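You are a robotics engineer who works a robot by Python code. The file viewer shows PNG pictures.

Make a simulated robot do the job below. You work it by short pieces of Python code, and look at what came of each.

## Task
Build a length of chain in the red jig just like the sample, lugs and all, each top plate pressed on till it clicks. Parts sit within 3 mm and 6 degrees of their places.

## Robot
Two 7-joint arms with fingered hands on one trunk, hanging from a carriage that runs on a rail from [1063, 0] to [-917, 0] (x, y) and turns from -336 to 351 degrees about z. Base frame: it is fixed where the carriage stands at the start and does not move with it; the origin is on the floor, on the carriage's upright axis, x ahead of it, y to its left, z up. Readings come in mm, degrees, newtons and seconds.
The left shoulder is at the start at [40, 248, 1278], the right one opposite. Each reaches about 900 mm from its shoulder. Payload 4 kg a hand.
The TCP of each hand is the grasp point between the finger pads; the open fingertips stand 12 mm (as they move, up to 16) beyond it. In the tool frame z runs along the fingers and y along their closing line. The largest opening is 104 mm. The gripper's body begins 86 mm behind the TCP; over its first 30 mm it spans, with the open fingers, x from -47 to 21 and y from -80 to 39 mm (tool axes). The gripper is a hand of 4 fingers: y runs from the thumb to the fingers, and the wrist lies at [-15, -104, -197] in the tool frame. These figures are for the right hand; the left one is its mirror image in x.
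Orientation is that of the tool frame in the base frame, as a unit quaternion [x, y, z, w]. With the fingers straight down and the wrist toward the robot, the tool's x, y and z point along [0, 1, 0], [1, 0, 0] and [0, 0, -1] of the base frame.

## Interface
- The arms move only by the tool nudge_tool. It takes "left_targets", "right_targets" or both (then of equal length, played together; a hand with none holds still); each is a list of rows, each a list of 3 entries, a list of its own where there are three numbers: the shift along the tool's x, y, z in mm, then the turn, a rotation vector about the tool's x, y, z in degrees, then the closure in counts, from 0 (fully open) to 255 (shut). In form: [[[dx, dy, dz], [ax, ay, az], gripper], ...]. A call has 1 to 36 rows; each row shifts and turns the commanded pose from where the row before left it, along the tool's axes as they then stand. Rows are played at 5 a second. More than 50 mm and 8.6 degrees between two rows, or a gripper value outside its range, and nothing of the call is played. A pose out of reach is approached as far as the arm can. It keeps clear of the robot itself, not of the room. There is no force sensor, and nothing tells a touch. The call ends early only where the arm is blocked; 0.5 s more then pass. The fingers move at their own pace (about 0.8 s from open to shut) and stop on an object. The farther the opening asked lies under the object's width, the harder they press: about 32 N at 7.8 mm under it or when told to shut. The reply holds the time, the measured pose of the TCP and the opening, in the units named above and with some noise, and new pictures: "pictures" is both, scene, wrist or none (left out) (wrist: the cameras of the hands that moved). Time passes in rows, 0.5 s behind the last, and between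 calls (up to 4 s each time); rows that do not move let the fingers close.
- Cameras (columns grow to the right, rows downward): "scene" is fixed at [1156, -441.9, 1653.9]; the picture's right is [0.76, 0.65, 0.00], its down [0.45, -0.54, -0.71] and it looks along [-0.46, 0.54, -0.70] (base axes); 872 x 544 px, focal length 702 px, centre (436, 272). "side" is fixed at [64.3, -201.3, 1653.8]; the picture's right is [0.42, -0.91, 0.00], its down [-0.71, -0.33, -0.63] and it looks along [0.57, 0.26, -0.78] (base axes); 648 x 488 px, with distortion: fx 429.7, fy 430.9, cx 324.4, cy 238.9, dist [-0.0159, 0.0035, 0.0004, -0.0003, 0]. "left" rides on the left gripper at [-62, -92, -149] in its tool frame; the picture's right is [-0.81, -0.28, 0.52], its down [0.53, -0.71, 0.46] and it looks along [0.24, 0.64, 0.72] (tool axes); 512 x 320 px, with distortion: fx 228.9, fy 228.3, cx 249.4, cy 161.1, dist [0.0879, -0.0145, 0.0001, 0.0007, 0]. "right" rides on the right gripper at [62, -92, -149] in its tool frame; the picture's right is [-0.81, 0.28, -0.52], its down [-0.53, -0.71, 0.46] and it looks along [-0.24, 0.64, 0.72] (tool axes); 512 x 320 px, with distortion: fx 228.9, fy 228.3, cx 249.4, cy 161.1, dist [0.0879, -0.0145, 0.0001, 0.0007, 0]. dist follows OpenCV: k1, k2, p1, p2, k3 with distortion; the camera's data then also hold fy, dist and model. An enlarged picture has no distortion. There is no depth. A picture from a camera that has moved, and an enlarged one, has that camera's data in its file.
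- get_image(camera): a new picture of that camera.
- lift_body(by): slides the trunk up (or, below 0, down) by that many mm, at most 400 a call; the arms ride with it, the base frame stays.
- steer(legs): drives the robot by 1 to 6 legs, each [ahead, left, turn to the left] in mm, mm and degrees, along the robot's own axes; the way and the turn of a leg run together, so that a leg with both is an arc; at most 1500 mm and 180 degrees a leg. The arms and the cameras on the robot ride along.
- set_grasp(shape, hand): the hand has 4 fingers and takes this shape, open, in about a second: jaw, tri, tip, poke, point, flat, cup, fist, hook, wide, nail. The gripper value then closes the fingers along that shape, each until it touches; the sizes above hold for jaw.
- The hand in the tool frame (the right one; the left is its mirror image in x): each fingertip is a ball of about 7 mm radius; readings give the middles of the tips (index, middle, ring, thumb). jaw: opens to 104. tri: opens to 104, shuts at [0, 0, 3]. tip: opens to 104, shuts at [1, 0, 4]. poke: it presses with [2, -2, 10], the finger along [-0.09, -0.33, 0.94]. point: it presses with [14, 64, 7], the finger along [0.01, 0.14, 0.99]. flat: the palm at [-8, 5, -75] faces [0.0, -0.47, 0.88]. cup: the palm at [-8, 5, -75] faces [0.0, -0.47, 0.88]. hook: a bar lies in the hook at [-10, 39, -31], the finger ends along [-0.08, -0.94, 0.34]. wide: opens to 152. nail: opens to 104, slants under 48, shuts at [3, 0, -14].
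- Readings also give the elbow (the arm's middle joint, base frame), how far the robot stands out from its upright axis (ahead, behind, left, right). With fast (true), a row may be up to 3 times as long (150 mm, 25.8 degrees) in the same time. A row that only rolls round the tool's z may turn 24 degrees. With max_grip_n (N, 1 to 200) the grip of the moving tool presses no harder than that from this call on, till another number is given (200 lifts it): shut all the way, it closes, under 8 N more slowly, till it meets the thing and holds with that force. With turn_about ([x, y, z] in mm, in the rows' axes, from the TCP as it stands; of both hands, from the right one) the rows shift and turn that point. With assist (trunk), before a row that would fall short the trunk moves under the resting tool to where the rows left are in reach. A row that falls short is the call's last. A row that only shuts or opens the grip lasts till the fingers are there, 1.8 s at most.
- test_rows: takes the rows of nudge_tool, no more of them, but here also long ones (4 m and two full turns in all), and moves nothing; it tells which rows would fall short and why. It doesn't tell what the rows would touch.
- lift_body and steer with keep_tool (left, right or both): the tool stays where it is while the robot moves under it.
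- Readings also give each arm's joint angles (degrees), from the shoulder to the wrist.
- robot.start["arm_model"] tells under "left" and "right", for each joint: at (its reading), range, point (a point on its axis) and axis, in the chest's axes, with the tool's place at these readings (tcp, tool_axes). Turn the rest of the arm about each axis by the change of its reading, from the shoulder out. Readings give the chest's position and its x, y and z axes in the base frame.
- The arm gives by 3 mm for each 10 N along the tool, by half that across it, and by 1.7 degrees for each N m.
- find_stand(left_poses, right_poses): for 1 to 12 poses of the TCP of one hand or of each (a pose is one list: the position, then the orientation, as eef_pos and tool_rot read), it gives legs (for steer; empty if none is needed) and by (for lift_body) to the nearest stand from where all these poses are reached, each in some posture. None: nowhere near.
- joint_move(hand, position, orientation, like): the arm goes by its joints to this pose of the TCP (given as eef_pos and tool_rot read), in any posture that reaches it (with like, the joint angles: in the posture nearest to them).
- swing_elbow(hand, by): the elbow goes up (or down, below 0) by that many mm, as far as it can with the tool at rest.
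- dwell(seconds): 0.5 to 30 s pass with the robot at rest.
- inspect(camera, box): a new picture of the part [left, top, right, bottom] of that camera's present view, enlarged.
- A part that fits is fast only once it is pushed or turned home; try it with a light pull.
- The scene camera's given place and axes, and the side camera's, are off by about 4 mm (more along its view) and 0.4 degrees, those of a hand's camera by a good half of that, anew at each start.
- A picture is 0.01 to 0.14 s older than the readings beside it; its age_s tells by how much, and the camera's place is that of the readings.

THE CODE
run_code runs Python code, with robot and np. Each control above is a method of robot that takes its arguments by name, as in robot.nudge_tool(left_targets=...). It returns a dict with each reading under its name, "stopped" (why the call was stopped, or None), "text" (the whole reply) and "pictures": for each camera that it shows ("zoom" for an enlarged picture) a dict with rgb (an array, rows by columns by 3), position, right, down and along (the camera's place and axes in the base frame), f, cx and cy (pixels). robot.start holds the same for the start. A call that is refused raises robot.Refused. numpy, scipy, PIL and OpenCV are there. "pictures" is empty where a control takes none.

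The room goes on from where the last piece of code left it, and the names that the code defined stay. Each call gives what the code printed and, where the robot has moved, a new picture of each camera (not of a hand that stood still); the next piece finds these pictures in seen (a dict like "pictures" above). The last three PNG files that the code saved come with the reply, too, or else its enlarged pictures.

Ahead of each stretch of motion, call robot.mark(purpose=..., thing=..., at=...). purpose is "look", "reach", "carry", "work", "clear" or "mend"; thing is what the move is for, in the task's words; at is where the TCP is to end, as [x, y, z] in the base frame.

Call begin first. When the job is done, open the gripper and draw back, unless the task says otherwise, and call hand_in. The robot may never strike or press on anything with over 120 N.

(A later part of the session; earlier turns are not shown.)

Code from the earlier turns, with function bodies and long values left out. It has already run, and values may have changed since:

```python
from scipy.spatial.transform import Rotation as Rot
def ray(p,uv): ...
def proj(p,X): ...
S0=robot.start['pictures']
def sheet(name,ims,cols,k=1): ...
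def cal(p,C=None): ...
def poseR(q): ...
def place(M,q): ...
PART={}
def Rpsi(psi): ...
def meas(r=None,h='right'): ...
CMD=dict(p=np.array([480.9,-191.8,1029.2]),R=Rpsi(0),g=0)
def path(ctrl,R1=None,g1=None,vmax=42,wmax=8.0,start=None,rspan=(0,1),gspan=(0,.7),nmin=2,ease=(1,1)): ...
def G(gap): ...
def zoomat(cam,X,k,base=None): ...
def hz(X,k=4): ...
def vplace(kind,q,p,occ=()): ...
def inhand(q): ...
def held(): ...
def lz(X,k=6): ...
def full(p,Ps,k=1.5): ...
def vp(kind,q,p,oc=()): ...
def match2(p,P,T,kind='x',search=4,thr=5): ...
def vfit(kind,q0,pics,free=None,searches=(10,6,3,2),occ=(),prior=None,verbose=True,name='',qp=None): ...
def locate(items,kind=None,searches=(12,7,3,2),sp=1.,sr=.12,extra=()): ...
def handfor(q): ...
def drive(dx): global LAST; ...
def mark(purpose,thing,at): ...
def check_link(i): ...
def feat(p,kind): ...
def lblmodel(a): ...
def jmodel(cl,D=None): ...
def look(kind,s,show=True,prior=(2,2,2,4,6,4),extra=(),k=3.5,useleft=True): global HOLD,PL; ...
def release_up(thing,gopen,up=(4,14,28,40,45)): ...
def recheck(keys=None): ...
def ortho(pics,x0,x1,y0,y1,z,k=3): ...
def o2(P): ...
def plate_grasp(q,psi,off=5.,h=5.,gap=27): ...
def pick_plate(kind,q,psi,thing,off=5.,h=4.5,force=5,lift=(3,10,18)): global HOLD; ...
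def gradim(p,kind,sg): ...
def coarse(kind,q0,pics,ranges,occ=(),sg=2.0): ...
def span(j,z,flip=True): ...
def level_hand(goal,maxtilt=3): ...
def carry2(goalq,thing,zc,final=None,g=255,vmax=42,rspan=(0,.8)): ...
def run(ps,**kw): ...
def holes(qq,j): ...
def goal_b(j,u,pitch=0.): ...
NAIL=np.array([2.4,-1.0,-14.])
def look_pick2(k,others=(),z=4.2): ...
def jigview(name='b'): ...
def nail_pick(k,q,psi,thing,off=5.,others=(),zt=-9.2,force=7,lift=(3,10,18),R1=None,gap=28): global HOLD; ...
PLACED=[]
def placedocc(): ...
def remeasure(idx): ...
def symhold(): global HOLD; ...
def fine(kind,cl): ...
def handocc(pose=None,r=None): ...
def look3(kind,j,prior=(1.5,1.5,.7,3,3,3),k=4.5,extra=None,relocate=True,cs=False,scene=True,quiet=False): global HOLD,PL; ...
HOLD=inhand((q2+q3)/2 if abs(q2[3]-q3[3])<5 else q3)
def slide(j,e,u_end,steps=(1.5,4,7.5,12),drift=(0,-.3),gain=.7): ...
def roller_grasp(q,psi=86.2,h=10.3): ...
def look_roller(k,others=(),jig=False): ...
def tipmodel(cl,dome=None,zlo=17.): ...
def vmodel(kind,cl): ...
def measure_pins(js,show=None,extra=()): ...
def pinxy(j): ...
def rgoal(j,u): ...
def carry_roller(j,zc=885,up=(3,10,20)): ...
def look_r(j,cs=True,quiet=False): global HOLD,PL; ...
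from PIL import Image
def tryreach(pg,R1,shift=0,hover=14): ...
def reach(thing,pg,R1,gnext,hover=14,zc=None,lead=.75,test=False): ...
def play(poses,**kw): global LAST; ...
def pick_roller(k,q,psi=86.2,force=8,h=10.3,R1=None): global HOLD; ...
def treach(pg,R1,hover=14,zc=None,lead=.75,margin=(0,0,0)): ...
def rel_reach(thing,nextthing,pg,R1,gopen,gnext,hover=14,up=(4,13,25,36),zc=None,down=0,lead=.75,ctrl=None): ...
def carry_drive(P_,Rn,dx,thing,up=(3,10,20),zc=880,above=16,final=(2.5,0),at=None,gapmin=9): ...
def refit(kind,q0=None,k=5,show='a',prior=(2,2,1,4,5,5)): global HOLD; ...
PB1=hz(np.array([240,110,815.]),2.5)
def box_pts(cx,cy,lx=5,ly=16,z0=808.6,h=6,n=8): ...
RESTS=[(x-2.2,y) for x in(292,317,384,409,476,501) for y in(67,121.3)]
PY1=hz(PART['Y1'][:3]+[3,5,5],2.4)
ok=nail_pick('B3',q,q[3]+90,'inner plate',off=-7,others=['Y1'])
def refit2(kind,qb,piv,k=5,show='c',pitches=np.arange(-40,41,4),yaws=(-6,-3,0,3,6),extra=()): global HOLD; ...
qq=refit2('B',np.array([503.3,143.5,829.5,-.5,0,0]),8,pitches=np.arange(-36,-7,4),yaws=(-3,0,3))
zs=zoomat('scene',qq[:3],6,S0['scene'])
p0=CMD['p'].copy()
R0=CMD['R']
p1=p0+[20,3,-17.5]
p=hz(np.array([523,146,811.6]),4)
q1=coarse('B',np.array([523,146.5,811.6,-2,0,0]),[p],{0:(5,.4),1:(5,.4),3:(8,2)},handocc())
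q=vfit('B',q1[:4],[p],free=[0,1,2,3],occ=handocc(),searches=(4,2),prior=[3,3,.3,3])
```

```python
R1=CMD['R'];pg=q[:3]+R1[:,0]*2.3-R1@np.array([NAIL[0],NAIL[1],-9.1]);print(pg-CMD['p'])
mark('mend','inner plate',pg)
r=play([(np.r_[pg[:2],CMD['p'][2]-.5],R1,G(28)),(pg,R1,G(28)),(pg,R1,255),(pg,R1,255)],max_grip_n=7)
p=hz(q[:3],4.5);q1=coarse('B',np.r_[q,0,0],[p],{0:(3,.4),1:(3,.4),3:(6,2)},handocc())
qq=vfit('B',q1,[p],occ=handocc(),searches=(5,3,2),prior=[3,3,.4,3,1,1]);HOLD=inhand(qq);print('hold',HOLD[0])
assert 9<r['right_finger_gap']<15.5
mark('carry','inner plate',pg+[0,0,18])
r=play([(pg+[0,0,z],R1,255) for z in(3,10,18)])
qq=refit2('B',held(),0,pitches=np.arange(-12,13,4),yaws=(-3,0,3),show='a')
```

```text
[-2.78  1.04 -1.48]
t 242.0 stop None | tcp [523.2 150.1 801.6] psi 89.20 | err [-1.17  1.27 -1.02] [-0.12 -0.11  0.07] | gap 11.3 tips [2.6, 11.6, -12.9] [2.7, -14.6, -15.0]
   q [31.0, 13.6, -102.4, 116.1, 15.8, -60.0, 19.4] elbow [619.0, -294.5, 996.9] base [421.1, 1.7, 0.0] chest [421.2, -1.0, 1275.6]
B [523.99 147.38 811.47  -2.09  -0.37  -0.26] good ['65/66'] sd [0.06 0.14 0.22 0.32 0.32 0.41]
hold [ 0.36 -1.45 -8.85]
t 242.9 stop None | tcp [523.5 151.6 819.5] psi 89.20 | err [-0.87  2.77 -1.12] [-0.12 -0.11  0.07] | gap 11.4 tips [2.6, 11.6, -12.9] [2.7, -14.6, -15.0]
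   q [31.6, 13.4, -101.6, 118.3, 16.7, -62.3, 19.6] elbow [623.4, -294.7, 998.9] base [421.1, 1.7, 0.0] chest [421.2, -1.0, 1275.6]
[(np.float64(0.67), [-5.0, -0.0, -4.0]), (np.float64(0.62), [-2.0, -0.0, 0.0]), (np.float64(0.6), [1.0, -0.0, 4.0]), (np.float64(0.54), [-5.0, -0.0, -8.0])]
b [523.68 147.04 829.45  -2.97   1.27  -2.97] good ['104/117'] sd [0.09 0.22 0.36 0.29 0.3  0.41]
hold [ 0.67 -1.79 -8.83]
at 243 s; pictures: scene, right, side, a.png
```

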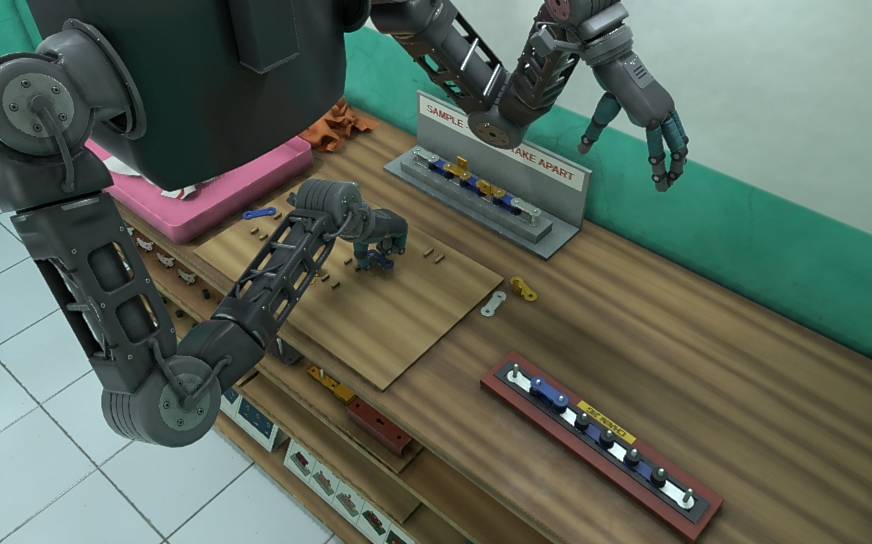

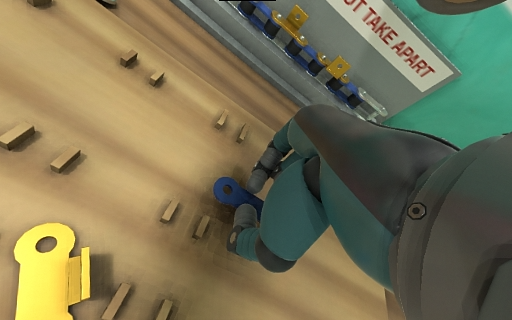

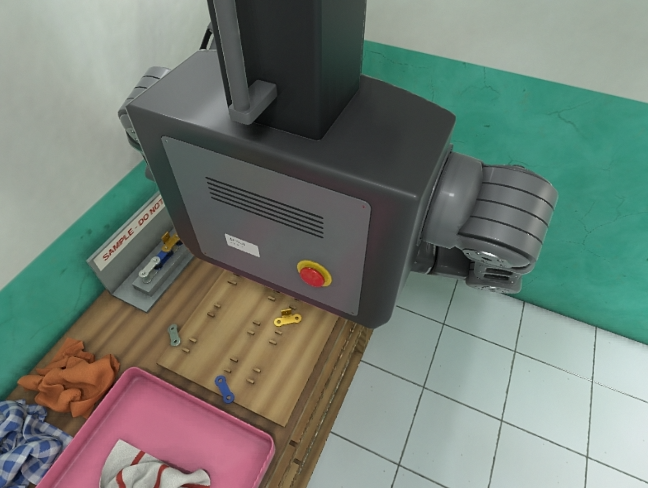

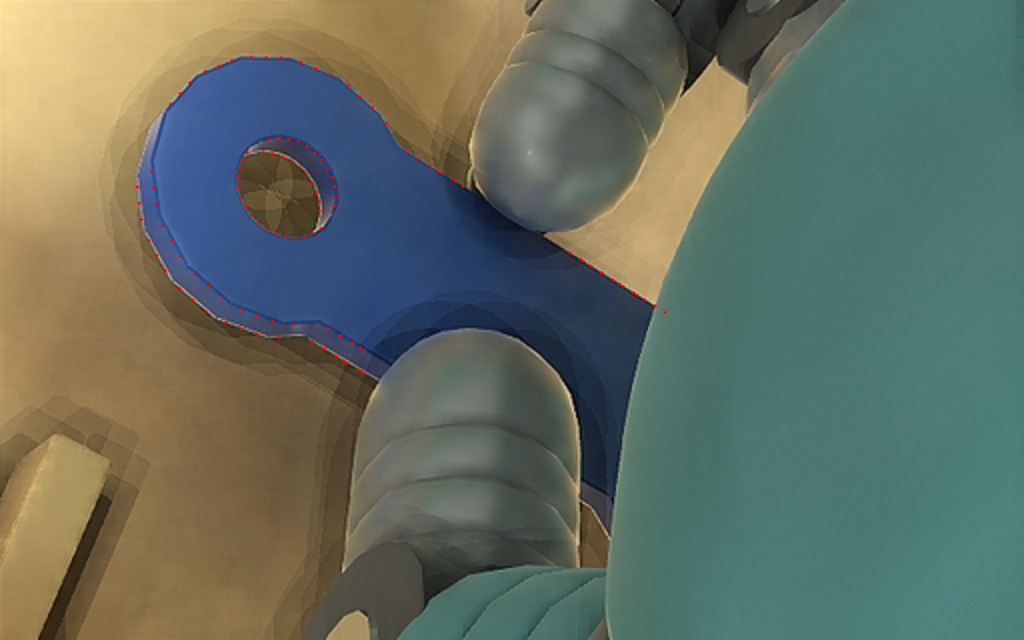

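```python
symhold()
g=goal_b(3,32)
ps=carry2(g,'inner plate',zc=880,final=handfor(goal_b(3,17))[0])
r=run(ps);assert r['right_finger_gap']>9
CMD['p']=(CMD['p']+meas()[0])/2
qq,e=look3('B',3,cs=True,scene=False)
```

```text
t 246.5 stop None | tcp [977.6  99.5 842.6] psi 89.92 | err [-1.03  2.92 -0.31] [-0.11 -0.03 -0.09] | gap 11.4 tips [2.6, 11.6, -12.9] [1.9, -15.4, -15.9]
   q [58.6, 1.3, -72.8, 48.8, 86.9, -59.2, -54.7] elbow [742.1, -225.5, 1113.2] base [421.1, 1.7, 0.0] chest [421.1, -1.1, 1275.9]
true-cmd [-0.06  0.85 -0.12 -0.    0.   -0.01] good 139/139 sd [0.04 0.06 0.15] | reading-true [-0.46  0.61 -0.04]
left off [-0.24 -1.03 -0.25 -0.04  0.05  0.05] good 124/124 sd [0.2  0.21 0.29]
hand only [978.13  97.21 851.78 179.7    1.62   2.35] good ['99/120'] sd [0.07 0.2  0.34 0.33 0.31 0.49]
b [978.25  97.83 850.76 180.12   1.07   1.69] good ['92/121', '112/120'] sd [0.03 0.03 0.05 0.1  0.2  0.16]
slip [-0.44  0.56  0.73] hold [ 0.23 -1.23 -8.1 ]
hole underside - pin base (s,t,z): [-0.6   2.01 30.38] [ 0.07  3.57 31.56]
at 246 s; pictures: scene, right, side, a.png
```

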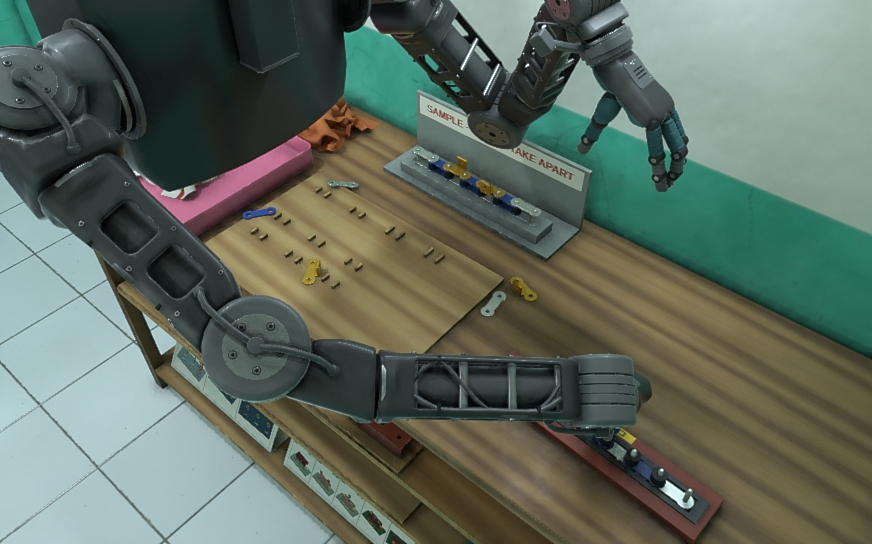

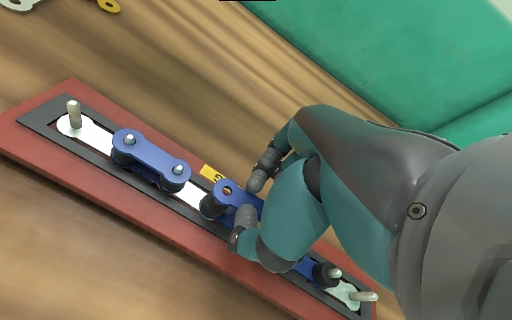

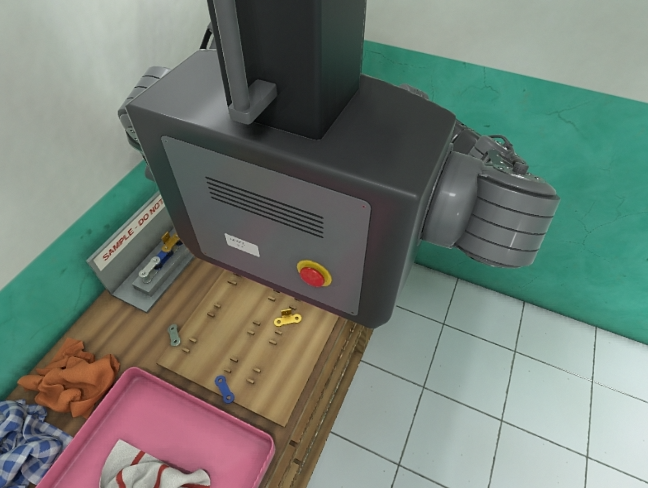

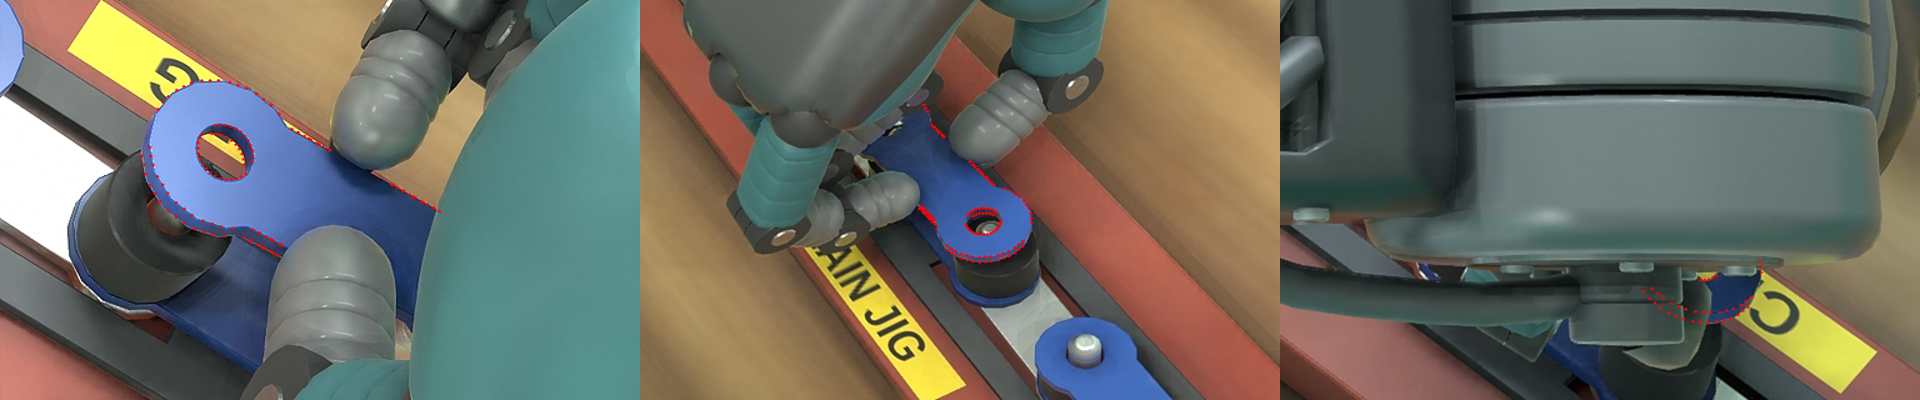

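```python
def align(j,u,qq,keep_tilt=True,flip=True):
    g=span(j,u+3,flip)
    if keep_tilt: g[4:]=qq[4:]
    P_,R_=handfor(g);p0=CMD['p'];R0=CMD['R'];rv=Rot.from_matrix(R0.T@R_).as_rotvec()
    return play([(p0+(P_-p0)*[.75,.75,.4],R0@Rot.from_rotvec(rv*.7).as_matrix(),255),(P_,R_,255)])
r=align(3,28.6,qq)
qq,e=look3('B',3,cs=False,scene=False)
```

```text
t 247.1 stop None | tcp [978.6  95.4 841.6] psi 87.85 | err [ 0.33 -0.64  1.33] [-0.05 -0.05  0.07] | gap 11.4 tips [2.6, 11.6, -12.9] [1.9, -15.4, -15.9]
   q [58.2, 2.5, -73.0, 50.7, 85.9, -58.0, -51.7] elbow [742.6, -233.4, 1113.7] base [421.1, 1.7, 0.0] chest [421.1, -0.9, 1275.9]
true-cmd [ 0.52  0.23  1.22  0.01 -0.02  0.05] good 140/140 sd [0.04 0.06 0.15] | reading-true [-0.19 -0.88  0.1 ]
left off [-0.24 -1.21 -0.25 -0.05  0.06  0.05] good 118/118 sd [0.26 0.21 0.3 ]
hand only [979.03  95.2  849.66 177.43   1.02   2.65] good ['83/118'] sd [0.09 0.21 0.35 0.35 0.32 0.51]
b [978.92  95.13 849.82 177.92   1.22   1.98] good ['80/119', '98/99'] sd [0.03 0.03 0.06 0.11 0.2  0.19]
slip [ 0.03 -0.08 -0.19] hold [ 0.26 -1.3  -8.29]
hole underside - pin base (s,t,z): [ 0.21  0.12 29.33] [ 0.96  0.15 30.71]
at 247 s; pictures: scene, side, a.png
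```

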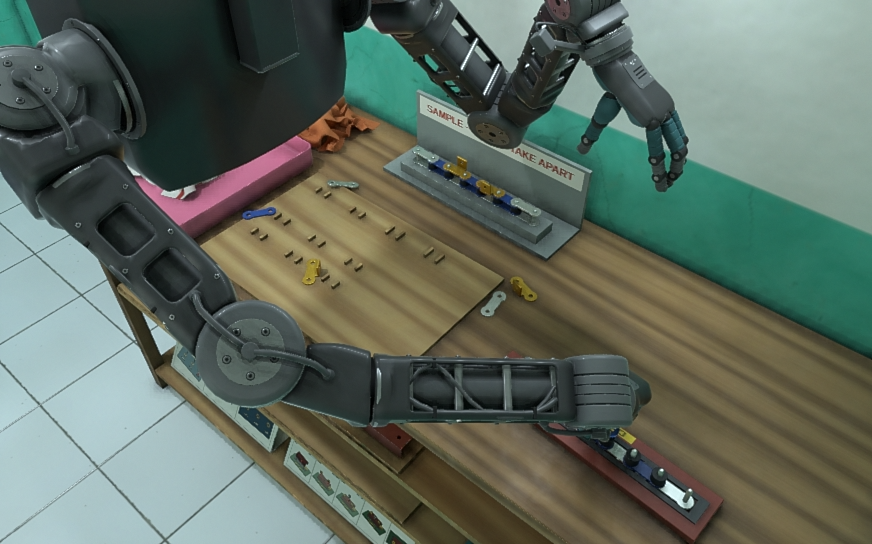

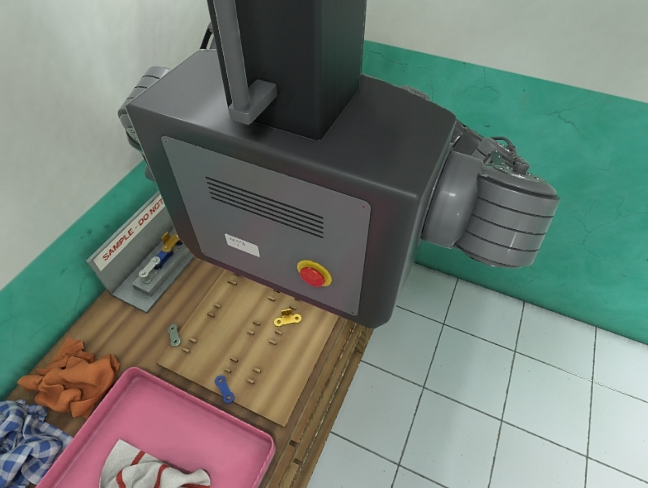

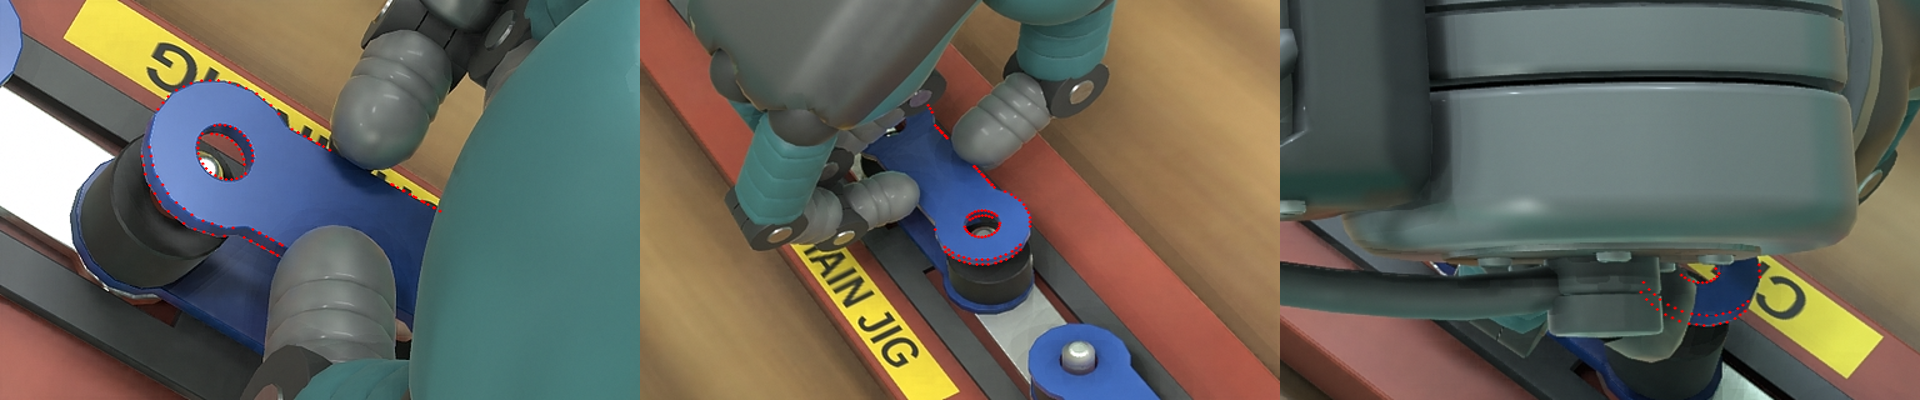

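```python
r=slide(3,e,17.6,steps=(1.5,3.5,6,9),drift=(0,-.3),gain=.6)
qq,e=look3('B',3,cs=True,scene=False,prior=(1.5,1.5,1,3,3,6))
```

```text
t 248.5 stop None | tcp [977.7  95.3 828.3] psi 87.74 | err [-0.71 -0.62 -0.77] [-0.07 -0.14 -0.1 ] | gap 10.2 tips [2.6, 11.6, -12.9] [2.9, -15.7, -15.7]
   q [57.3, 1.7, -72.8, 48.6, 85.9, -57.2, -53.6] elbow [740.9, -227.5, 1108.8] base [421.1, 1.7, 0.0] chest [421.1, -0.9, 1276.0]
true-cmd [ 0.24 -0.54 -0.23  0.   -0.    0.  ] good 133/133 sd [0.04 0.06 0.13] | reading-true [-0.95 -0.09 -0.54]
left off [-0.09 -1.14 -0.27 -0.04  0.05  0.06] good 138/139 sd [0.18 0.21 0.29]
hand only [978.49  94.18 837.05 177.72   0.06   0.42] good ['52/99'] sd [0.1  0.27 0.46 0.52 0.42 0.8 ]
b [978.55  94.08 837.15 176.91  -0.09   1.63] good ['55/93', '89/92'] sd [0.04 0.03 0.05 0.11 0.26 0.2 ]
slip [ 0.23 -0.17  0.03] hold [ 0.49 -1.47 -8.26]
hole underside - pin base (s,t,z): [-0.12 -0.54 16.78] [ 0.65 -1.21 17.92]
at 249 s; pictures: scene, right, side, a.png
```

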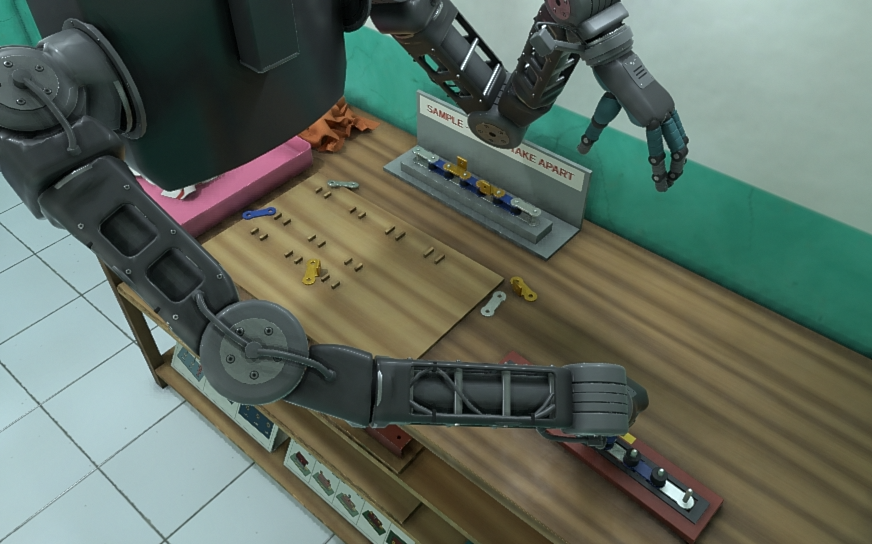

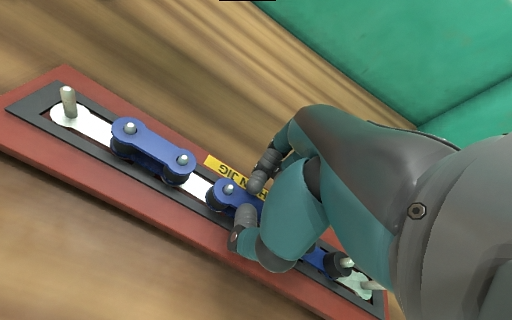

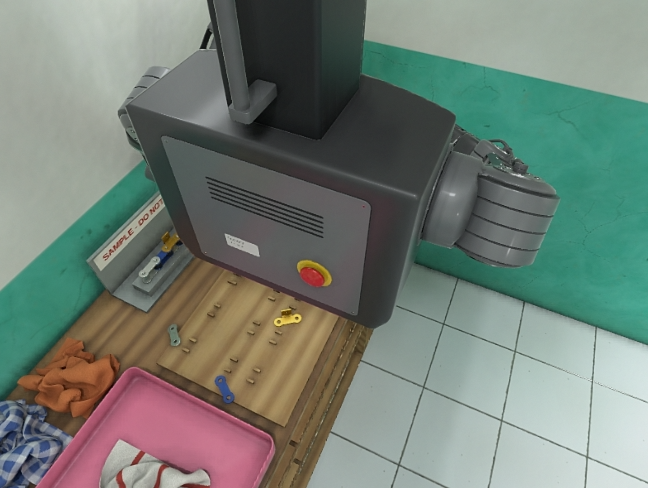

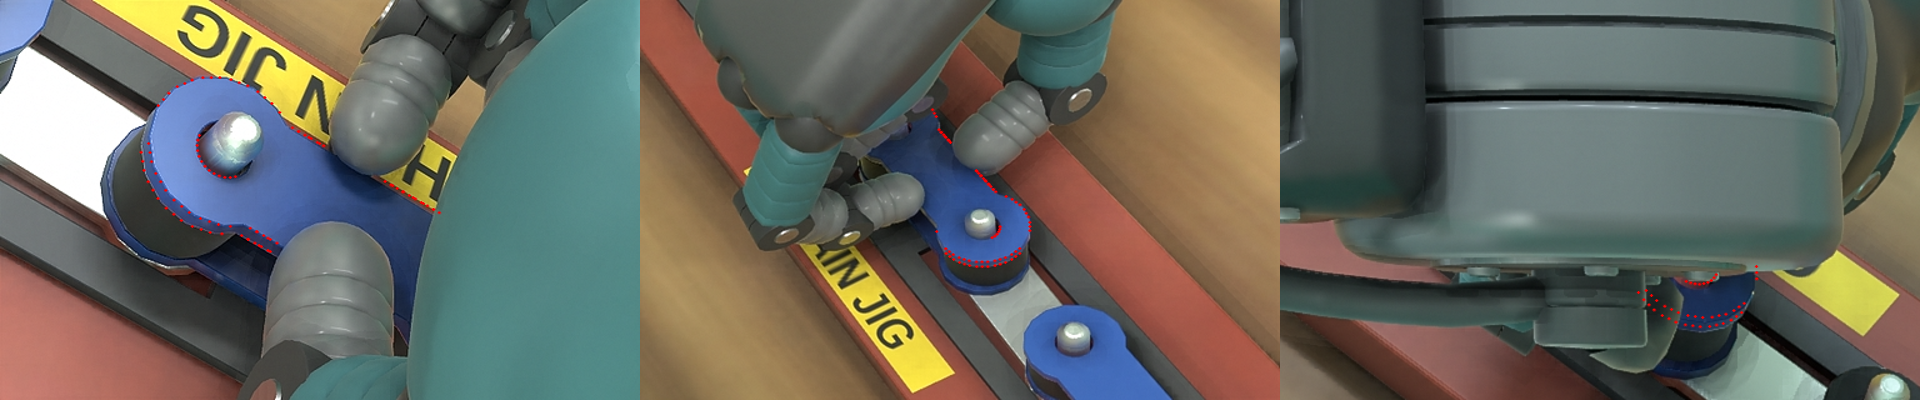

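```python
PLACED.append(('B',span(3,20)))
zz=zoomat('scene',np.array([270,150,812.]),5,S0['scene']);c=cal(zz)
def trayline(x,z,y0=-20,y1=280): return np.linspace([x,y0,z],[x,y1,z],60)
R3_=[(x-2.2,227) for x in(292,317,384,409)]
sheet('a',[full(zz,[np.vstack([box_pts(*r_) for r_ in RESTS[:8]]+[box_pts(*r_,ly=22) for r_ in R3_]),trayline(216,840),trayline(242.5,808.6)],1.5)],1)
sheet('b',[full(PB1,[np.vstack([box_pts(*r_) for r_ in RESTS[:4]]+[box_pts(*r_,ly=22) for r_ in R3_[:2]]),trayline(216,840),trayline(242.5,808.6)],2.2)],1)
```

```text
at 249 s; pictures: a.png, b.png
```

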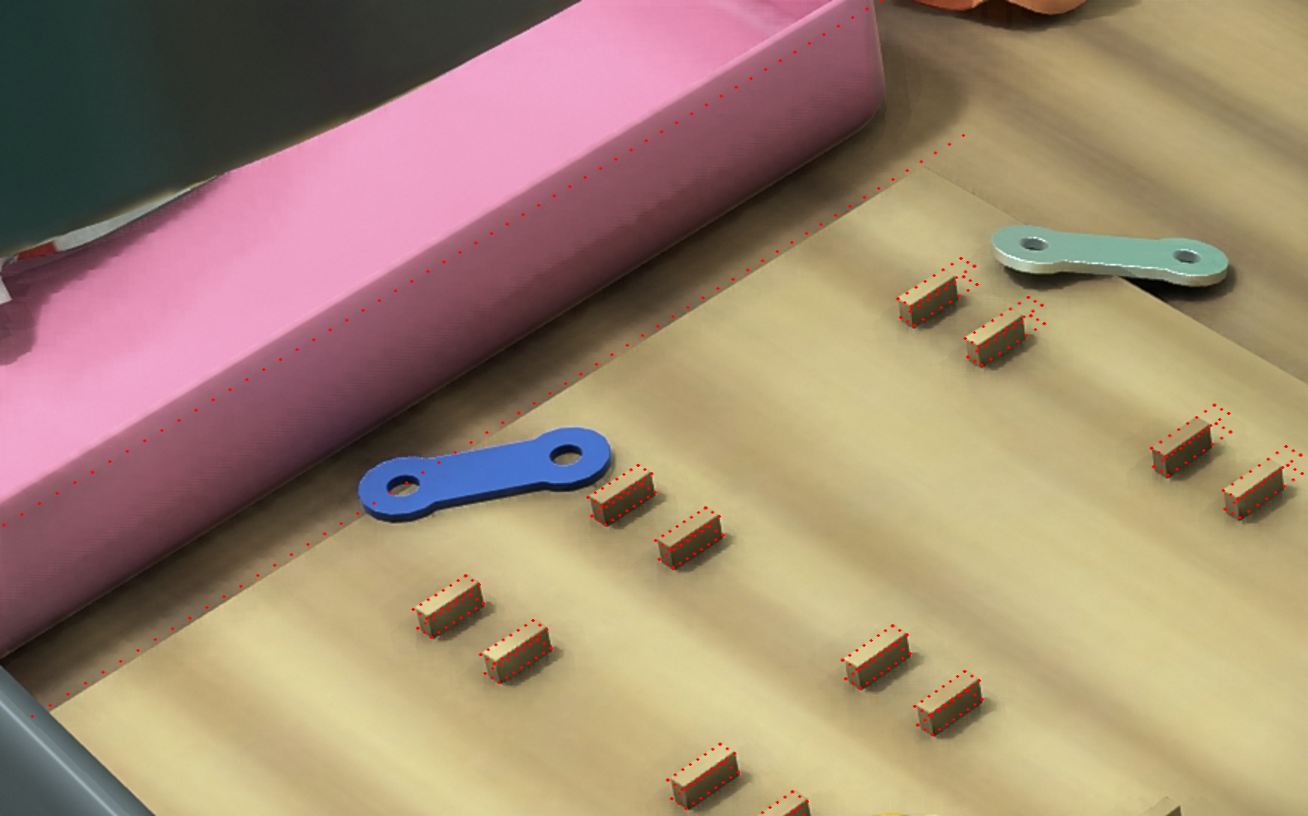

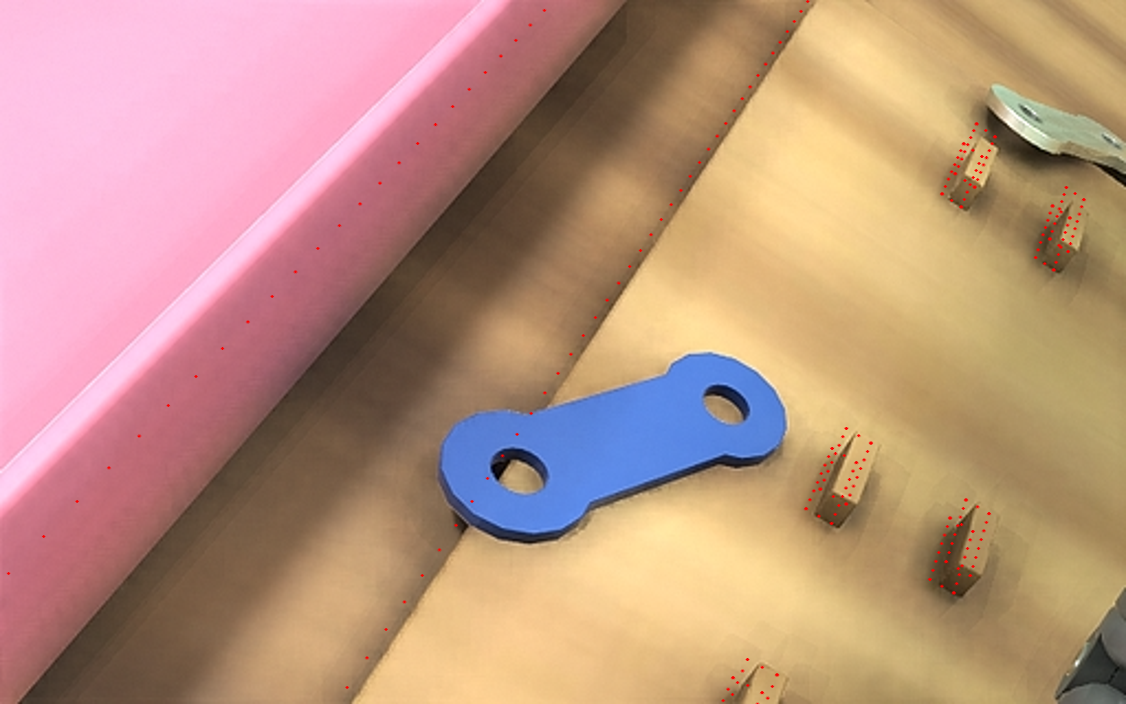

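```python
def plane(c,a,b):
    o,d1=ray(c,a);_,d2=ray(c,b);n=np.cross(d1,d2);return n,n@o
n1,d1=plane(cal(PB1),np.array([0,505])/2.2,np.array([510,0])/2.2);n2,d2=plane(cal(zz),np.array([0,503])/1.5,np.array([850,0])/1.5)
for y in(60,130,200): print(np.linalg.solve(np.array([n1,n2,[0,1,0]]),[d1,d2,y]))
n1,d1=plane(cal(PB1),np.array([20,703])/2.2,np.array([625,0])/2.2)
for y in(60,130,200): print('foot',np.linalg.solve(np.array([n1,[0,0,1],[0,1,0]]),[d1,799.6,y]))
pl=lz(CMD['p']+[0,15,35],4)
Image.fromarray(pl['rgb']).resize((1024,640)).save('a.png')
```

```text
[212.73  60.   843.39]
[212.89 130.   843.32]
[213.05 200.   843.24]
foot [212.2  60.  799.6]
foot [211.93 130.   799.6 ]
foot [211.66 200.   799.6 ]
at 249 s; pictures: a.png
```

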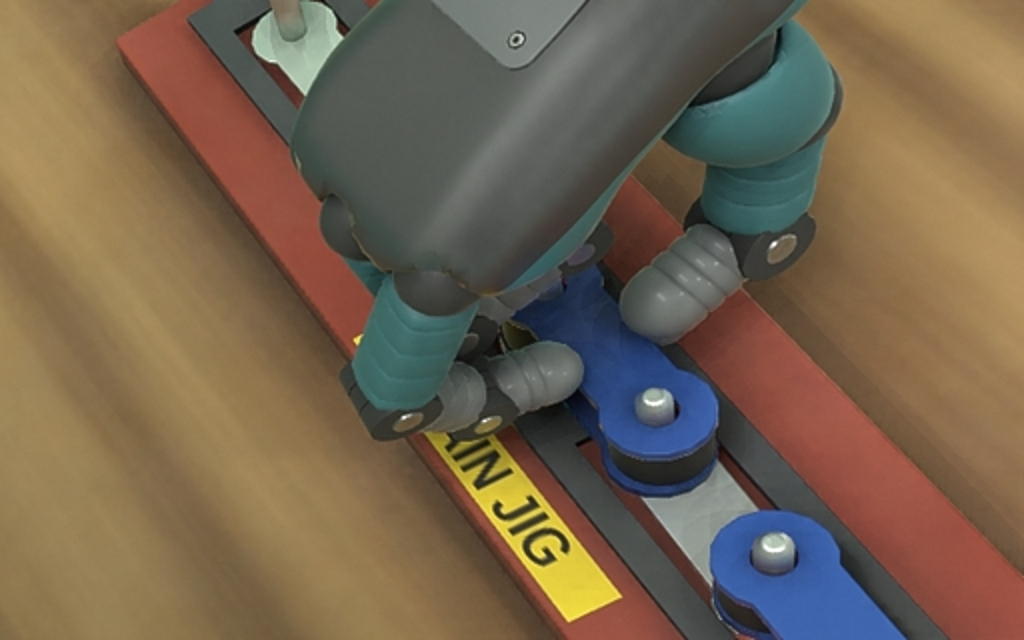

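```python
c=cal(pl)
for nm,uv in(('DIP',(488,424)),('PIP',(407,422)),('MCP',(440,285)),('IP',(781,249)),('tipI',(553,372)),('tipT',(655,305))):
    o,d=ray(c,np.array(uv)/2);o=CMD['R'].T@(o-CMD['p']);d=CMD['R'].T@d
    print(nm,[ (o+d*(x-o[0])/d[0]).round(1).tolist() for x in(2,8,11,14)])
```

```text
DIP [[2.0, 27.4, -4.5], [8.0, 29.4, -14.9], [11.0, 30.4, -20.1], [14.0, 31.4, -25.3]]
PIP [[2.0, 43.3, -22.2], [8.0, 44.9, -32.1], [11.0, 45.7, -37.1], [14.0, 46.5, -42.1]]
MCP [[2.0, 27.9, -62.9], [8.0, 29.9, -71.9], [11.0, 30.9, -76.3], [14.0, 31.9, -80.8]]
IP [[2.0, -39.5, -10.2], [8.0, -35.8, -20.4], [11.0, -34.0, -25.6], [14.0, -32.2, -30.7]]
tipI [[2.0, 11.2, -10.8], [8.0, 13.6, -21.1], [11.0, 14.8, -26.2], [14.0, 16.0, -31.3]]
tipT [[2.0, -12.4, -15.0], [8.0, -9.4, -25.1], [11.0, -7.9, -30.2], [14.0, -6.4, -35.2]]
at 249 s; pictures: none, as the robot has not moved
```

```python
r=release_up('inner plate',G(28),up=(4,13,26,36,40))
qb=PART['B1'];H=qb[:3]+poseR(np.r_[qb,0,0])@[20,0,0];PSI=122;R1=Rpsi(PSI)
pg=H-R1@np.array([NAIL[0]-1,NAIL[1],-9.2])
mark('reach','inner plate',pg)
r=drive(-255)
recheck(['B1','S1'])
t=treach(pg,R1,margin=(-3,0,-5),zc=885,hover=12);print(t)
assert 'every row' in t
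r=reach('inner plate',pg,R1,G(34),zc=885,hover=12)
q=look_pick2('B1',others=['S1'] if False else [],z=3.5)
```

```text
t 250.9 stop None | tcp [975.8  96.2 867.3] psi 87.74 | err [-2.85  0.81 -1.54] [-0.19 -0.14 -0.1 ] | gap 28.6 tips [2.2, 22.1, -13.1] [1.9, -23.9, -15.0]
   q [60.2, 4.6, -73.9, 55.4, 86.3, -59.1, -48.1] elbow [745.6, -246.6, 1121.1] base [421.1, 1.7, 0.0] chest [420.7, -0.1, 1276.1]
t 253.1 stop None | tcp [724.2  98.4 866.3] psi 87.97 | err [-0.58  1.51 -1.27] [-0.06 -0.02  0.13] | gap 28.6 tips [2.2, 22.1, -13.1] [1.9, -23.9, -15.0]
   q [60.2, 4.6, -73.8, 55.3, 86.4, -59.1, -48.1] elbow [497.6, -240.8, 1122.1] base [165.6, 0.3, -0.3] chest [167.9, 1.2, 1277.1]
B1 [-0.11  0.1   0.    0.  ] 0.96 | S1 [0.11 0.35 0.   0.07] 0.94 | 
every row is in reach right fingertips at the last pose, as now bent (base frame): [[251.0, 142.0, 810.0], [274.0, 125.0, 844.0], [290.0, 131.0, 852.0], [275.0, 103.0, 81
t 256.8 stop None | tcp [266.7 122.3 814. ] psi 122.16 | err [-1.54 -1.59 -0.47] [-0.09 -0.5   0.16] | gap 32.5 tips [1.9, 24.1, -13.2] [2.6, -25.5, -15.5]
   q [41.0, 14.6, -102.6, 115.4, 48.2, -55.8, -19.8] elbow [412.2, -301.3, 1027.1] base [165.1, 0.2, -0.3] chest [167.6, 1.2, 1276.9]
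true-cmd [ 0.7  -0.98 -0.91  0.   -0.01  0.03] good 119/128 sd [0.02 0.08 0.13] | reading-true [-1.08  0.58  0.8 ]
B1 [256.78 105.45 811.7   57.17] good ['120/128'] sd [0.02 0.07 0.11 0.06]
moved [ 0.   -0.02  0.03 -0.11]
at 257 s; pictures: scene, right, left, side, a.png
```

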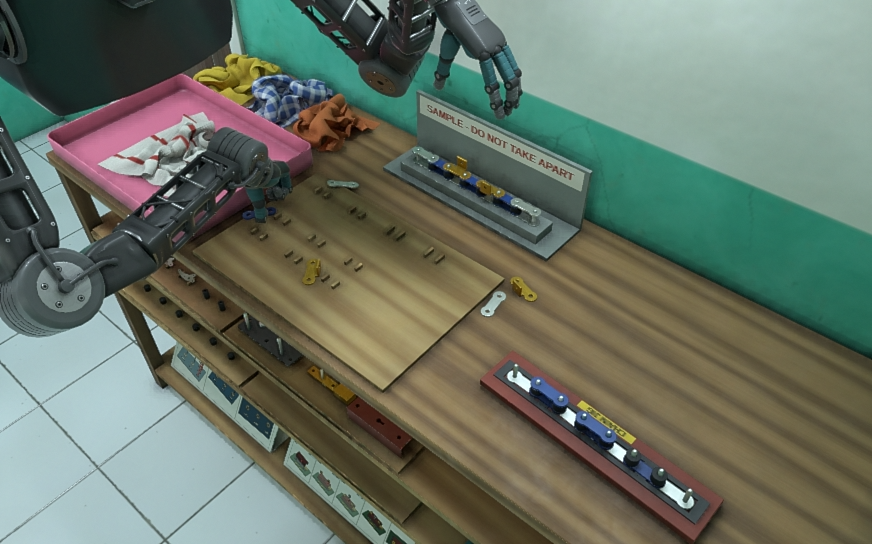

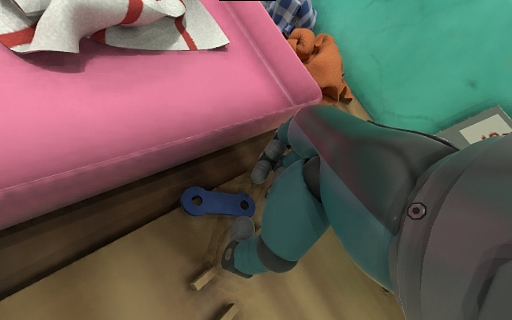

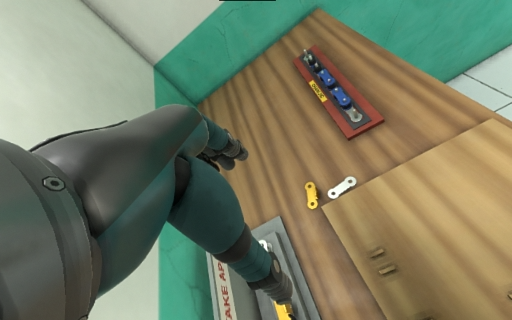

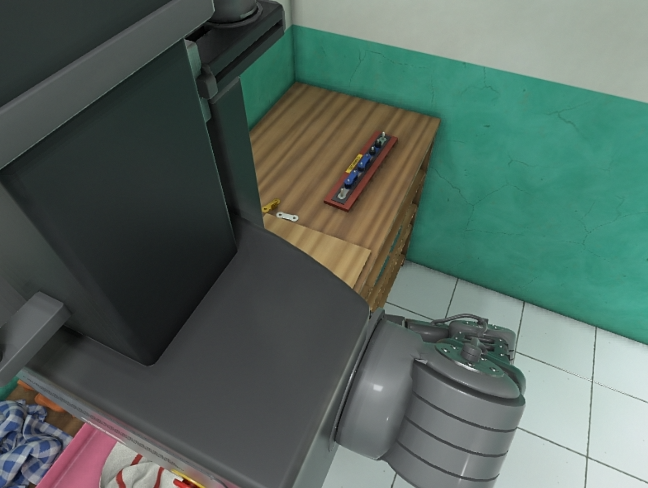

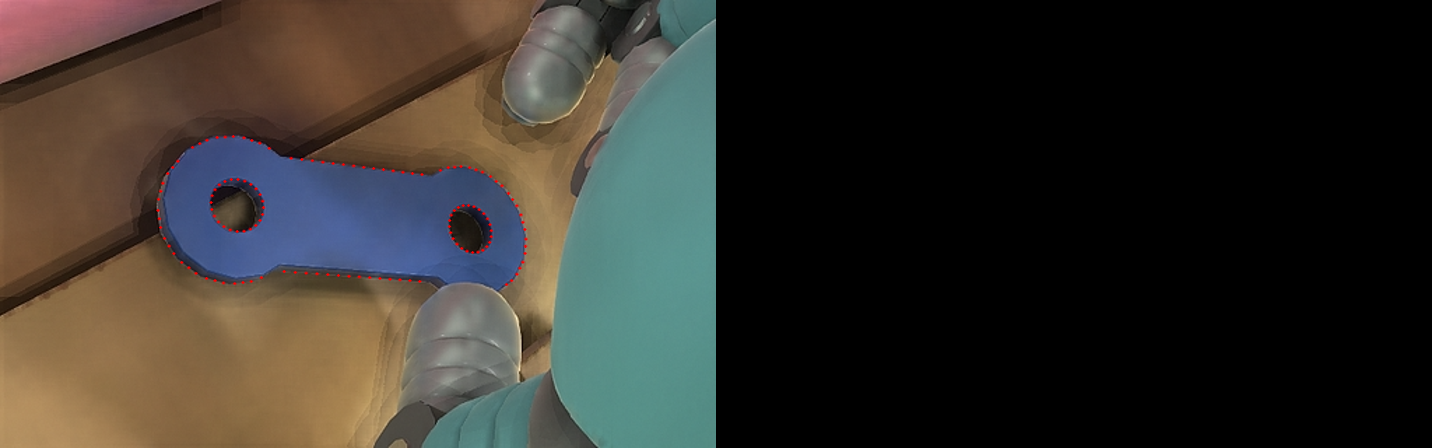

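```python
def nail_down(kind,q,point,R1,gap,thing,others=(),zt=-9.2,force=7,nx=1.2,zoomk=4.2,close=True):
    """point: on the plate's top, to lie between the nails"""
    global HOLD
    pg=np.array(point)-R1@np.array([nx,NAIL[1],zt]);d=CMD['p']-pg;mark('reach',thing,pg)
    r=run([(pg+d*[a,a,0]+[0,0,1+(d[2]-1)*b],R1,G(gap)) for a,b in((.3,.8),(0,.42),(0,.12),(0,0))])
    p=hz(q[:3],zoomk)
    locate([(kind,q,p)]+[(o[0],PART[o],hz(PART[o][:3],4.5)) for o in others],sp=1.5,searches=(8,4,2))
    e=CMD['p']-pg;print('tcp - wanted',e)
    dz=-np.clip(e[2],0,2.5)
    CMD['R']=R1;P1=CMD['p']+[0,0,dz]
    if not close: return P1
    r=play(([(P1,R1,G(gap))] if dz<-.3 else [])+[(P1,R1,255)]*2,max_grip_n=force)
    q6=np.r_[q,0,0][:6];p=hz(q[:3],zoomk)
    q1=coarse(kind,q6,[p],{0:(3,.4),1:(3,.4),3:(6,2)},handocc())
    qq=vfit(kind,q1,[p],occ=handocc(),searches=(5,3,2),prior=[3,3,.4,3,1,1]);HOLD=inhand(qq);print('hold',HOLD[0])
    sheet('a',[full(p,[vp(kind,qq,p,handocc())],1.7)],1);return qq
H=q[:3]+poseR(np.r_[q,0,0])@[20,0,0]
qq=nail_down('B',q,H,Rpsi(122),34,'inner plate',nx=1.8,zoomk=3.8)
```

```text
t 257.9 stop None | tcp [268.7 126.  803.9] psi 122.16 | err [0.08 1.94 0.4 ] [-0.09 -0.5   0.16] | gap 32.5 tips [1.9, 24.1, -13.2] [2.6, -25.5, -15.5]
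   q [40.6, 14.0, -102.8, 113.4, 48.4, -54.8, -20.7] elbow [414.3, -298.3, 1029.5] base [165.1, 0.3, -0.3] chest [167.6, 1.2, 1276.9]
true-cmd [ 1.24  1.56  0.84  0.   -0.    0.01] good 124/131 sd [0.02 0.07 0.11] | reading-true [-1.16  0.38 -0.44]
tcp - wanted [1.24 1.56 1.84]
t 259.8 stop None | tcp [269.1 126.  803.5] psi 122.16 | err [-0.76  0.38  1.  ] [ 0.02 -0.47  0.16] | gap 14.7 tips [3.3, 13.2, -12.5] [2.6, -17.0, -13.5]
   q [40.6, 14.0, -102.8, 113.4, 48.4, -54.7, -20.8] elbow [414.3, -298.3, 1029.5] base [165.1, 0.3, -0.3] chest [167.7, 1.1, 1276.9]
B [256.14 105.37 811.05  56.86  -0.47   0.64] good ['101/113'] sd [0.03 0.11 0.18 0.1  0.36 0.18]
hold [22.37 -9.9  -8.55]
at 260 s; pictures: scene, right, side, a.png
```

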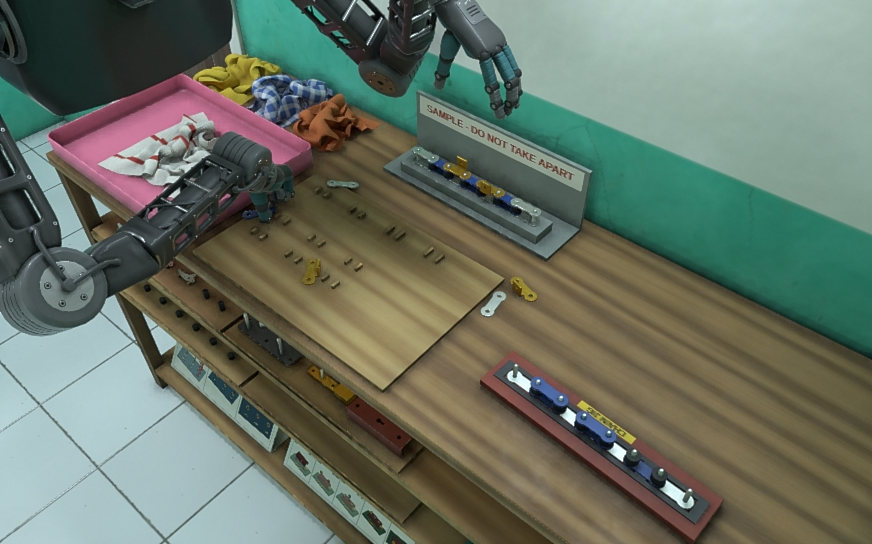

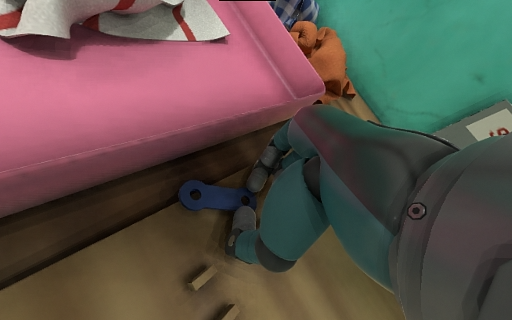

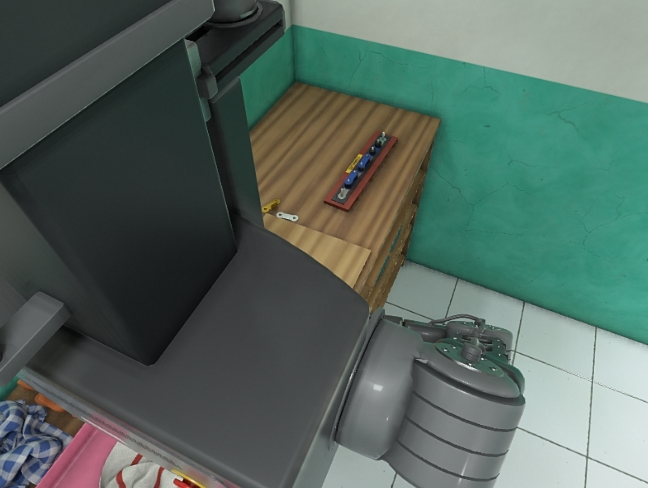

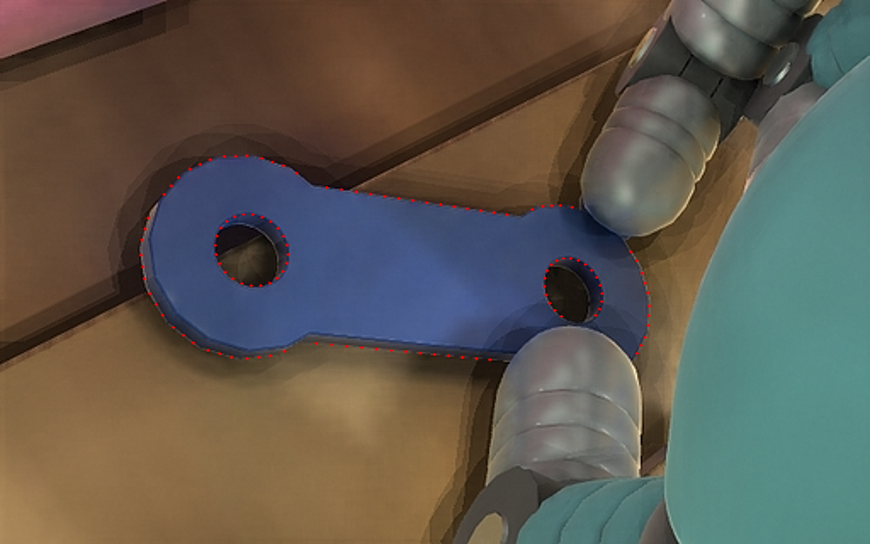

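```python
p0=CMD['p'].copy();R0=CMD['R'];pe=np.array([360.5,179.,p0[2]+.3]);Re=Rpsi(90)
mark('carry','inner plate',pe)
ps=[(p0+[.5,1,3],R0,255),(p0+[2,6,7.5],R0,255)]
ps+=path([np.r_[283,168,p0[2]+9],np.r_[315,182,p0[2]+9],pe+[0,0,7]],Re,255,start=ps[-1],vmax=22,wmax=6,rspan=(.1,1),ease=(0,1))
ps+=[(pe+[0,0,2.5],Re,255),(pe,Re,255)]
r=run(ps)
CMD['p']=(CMD['p']+meas()[0])/2
locate([('S',PART['S1'],hz(PART['S1'][:3],4))],sp=1.)
p=hz(held()[:3],3.8);sheet('a',[full(p,[vp('B',held(),p,handocc())],1.7)],1);print(held())
```

```text
t 262.3 stop None | tcp [359.7 181.6 803.9] psi 90.34 | err [-0.8  2.6  1.1] [-0.23  0.    0.34] | gap 14.5 tips [3.3, 13.2, -12.5] [2.6, -17.0, -13.5]
   q [33.1, 10.3, -91.6, 105.7, 30.2, -56.9, 4.6] elbow [385.6, -275.8, 1002.3] base [165.1, 0.3, -0.3] chest [167.6, 1.2, 1276.9]
true-cmd [-0.66  0.36 -0.08 -0.01  0.01  0.03] good 124/139 sd [0.06 0.18 0.16] | reading-true [0.26 0.94 0.63]
[337.08 170.75 811.82  24.89  -0.47   0.65]
at 262 s; pictures: scene, right, side, a.png
```

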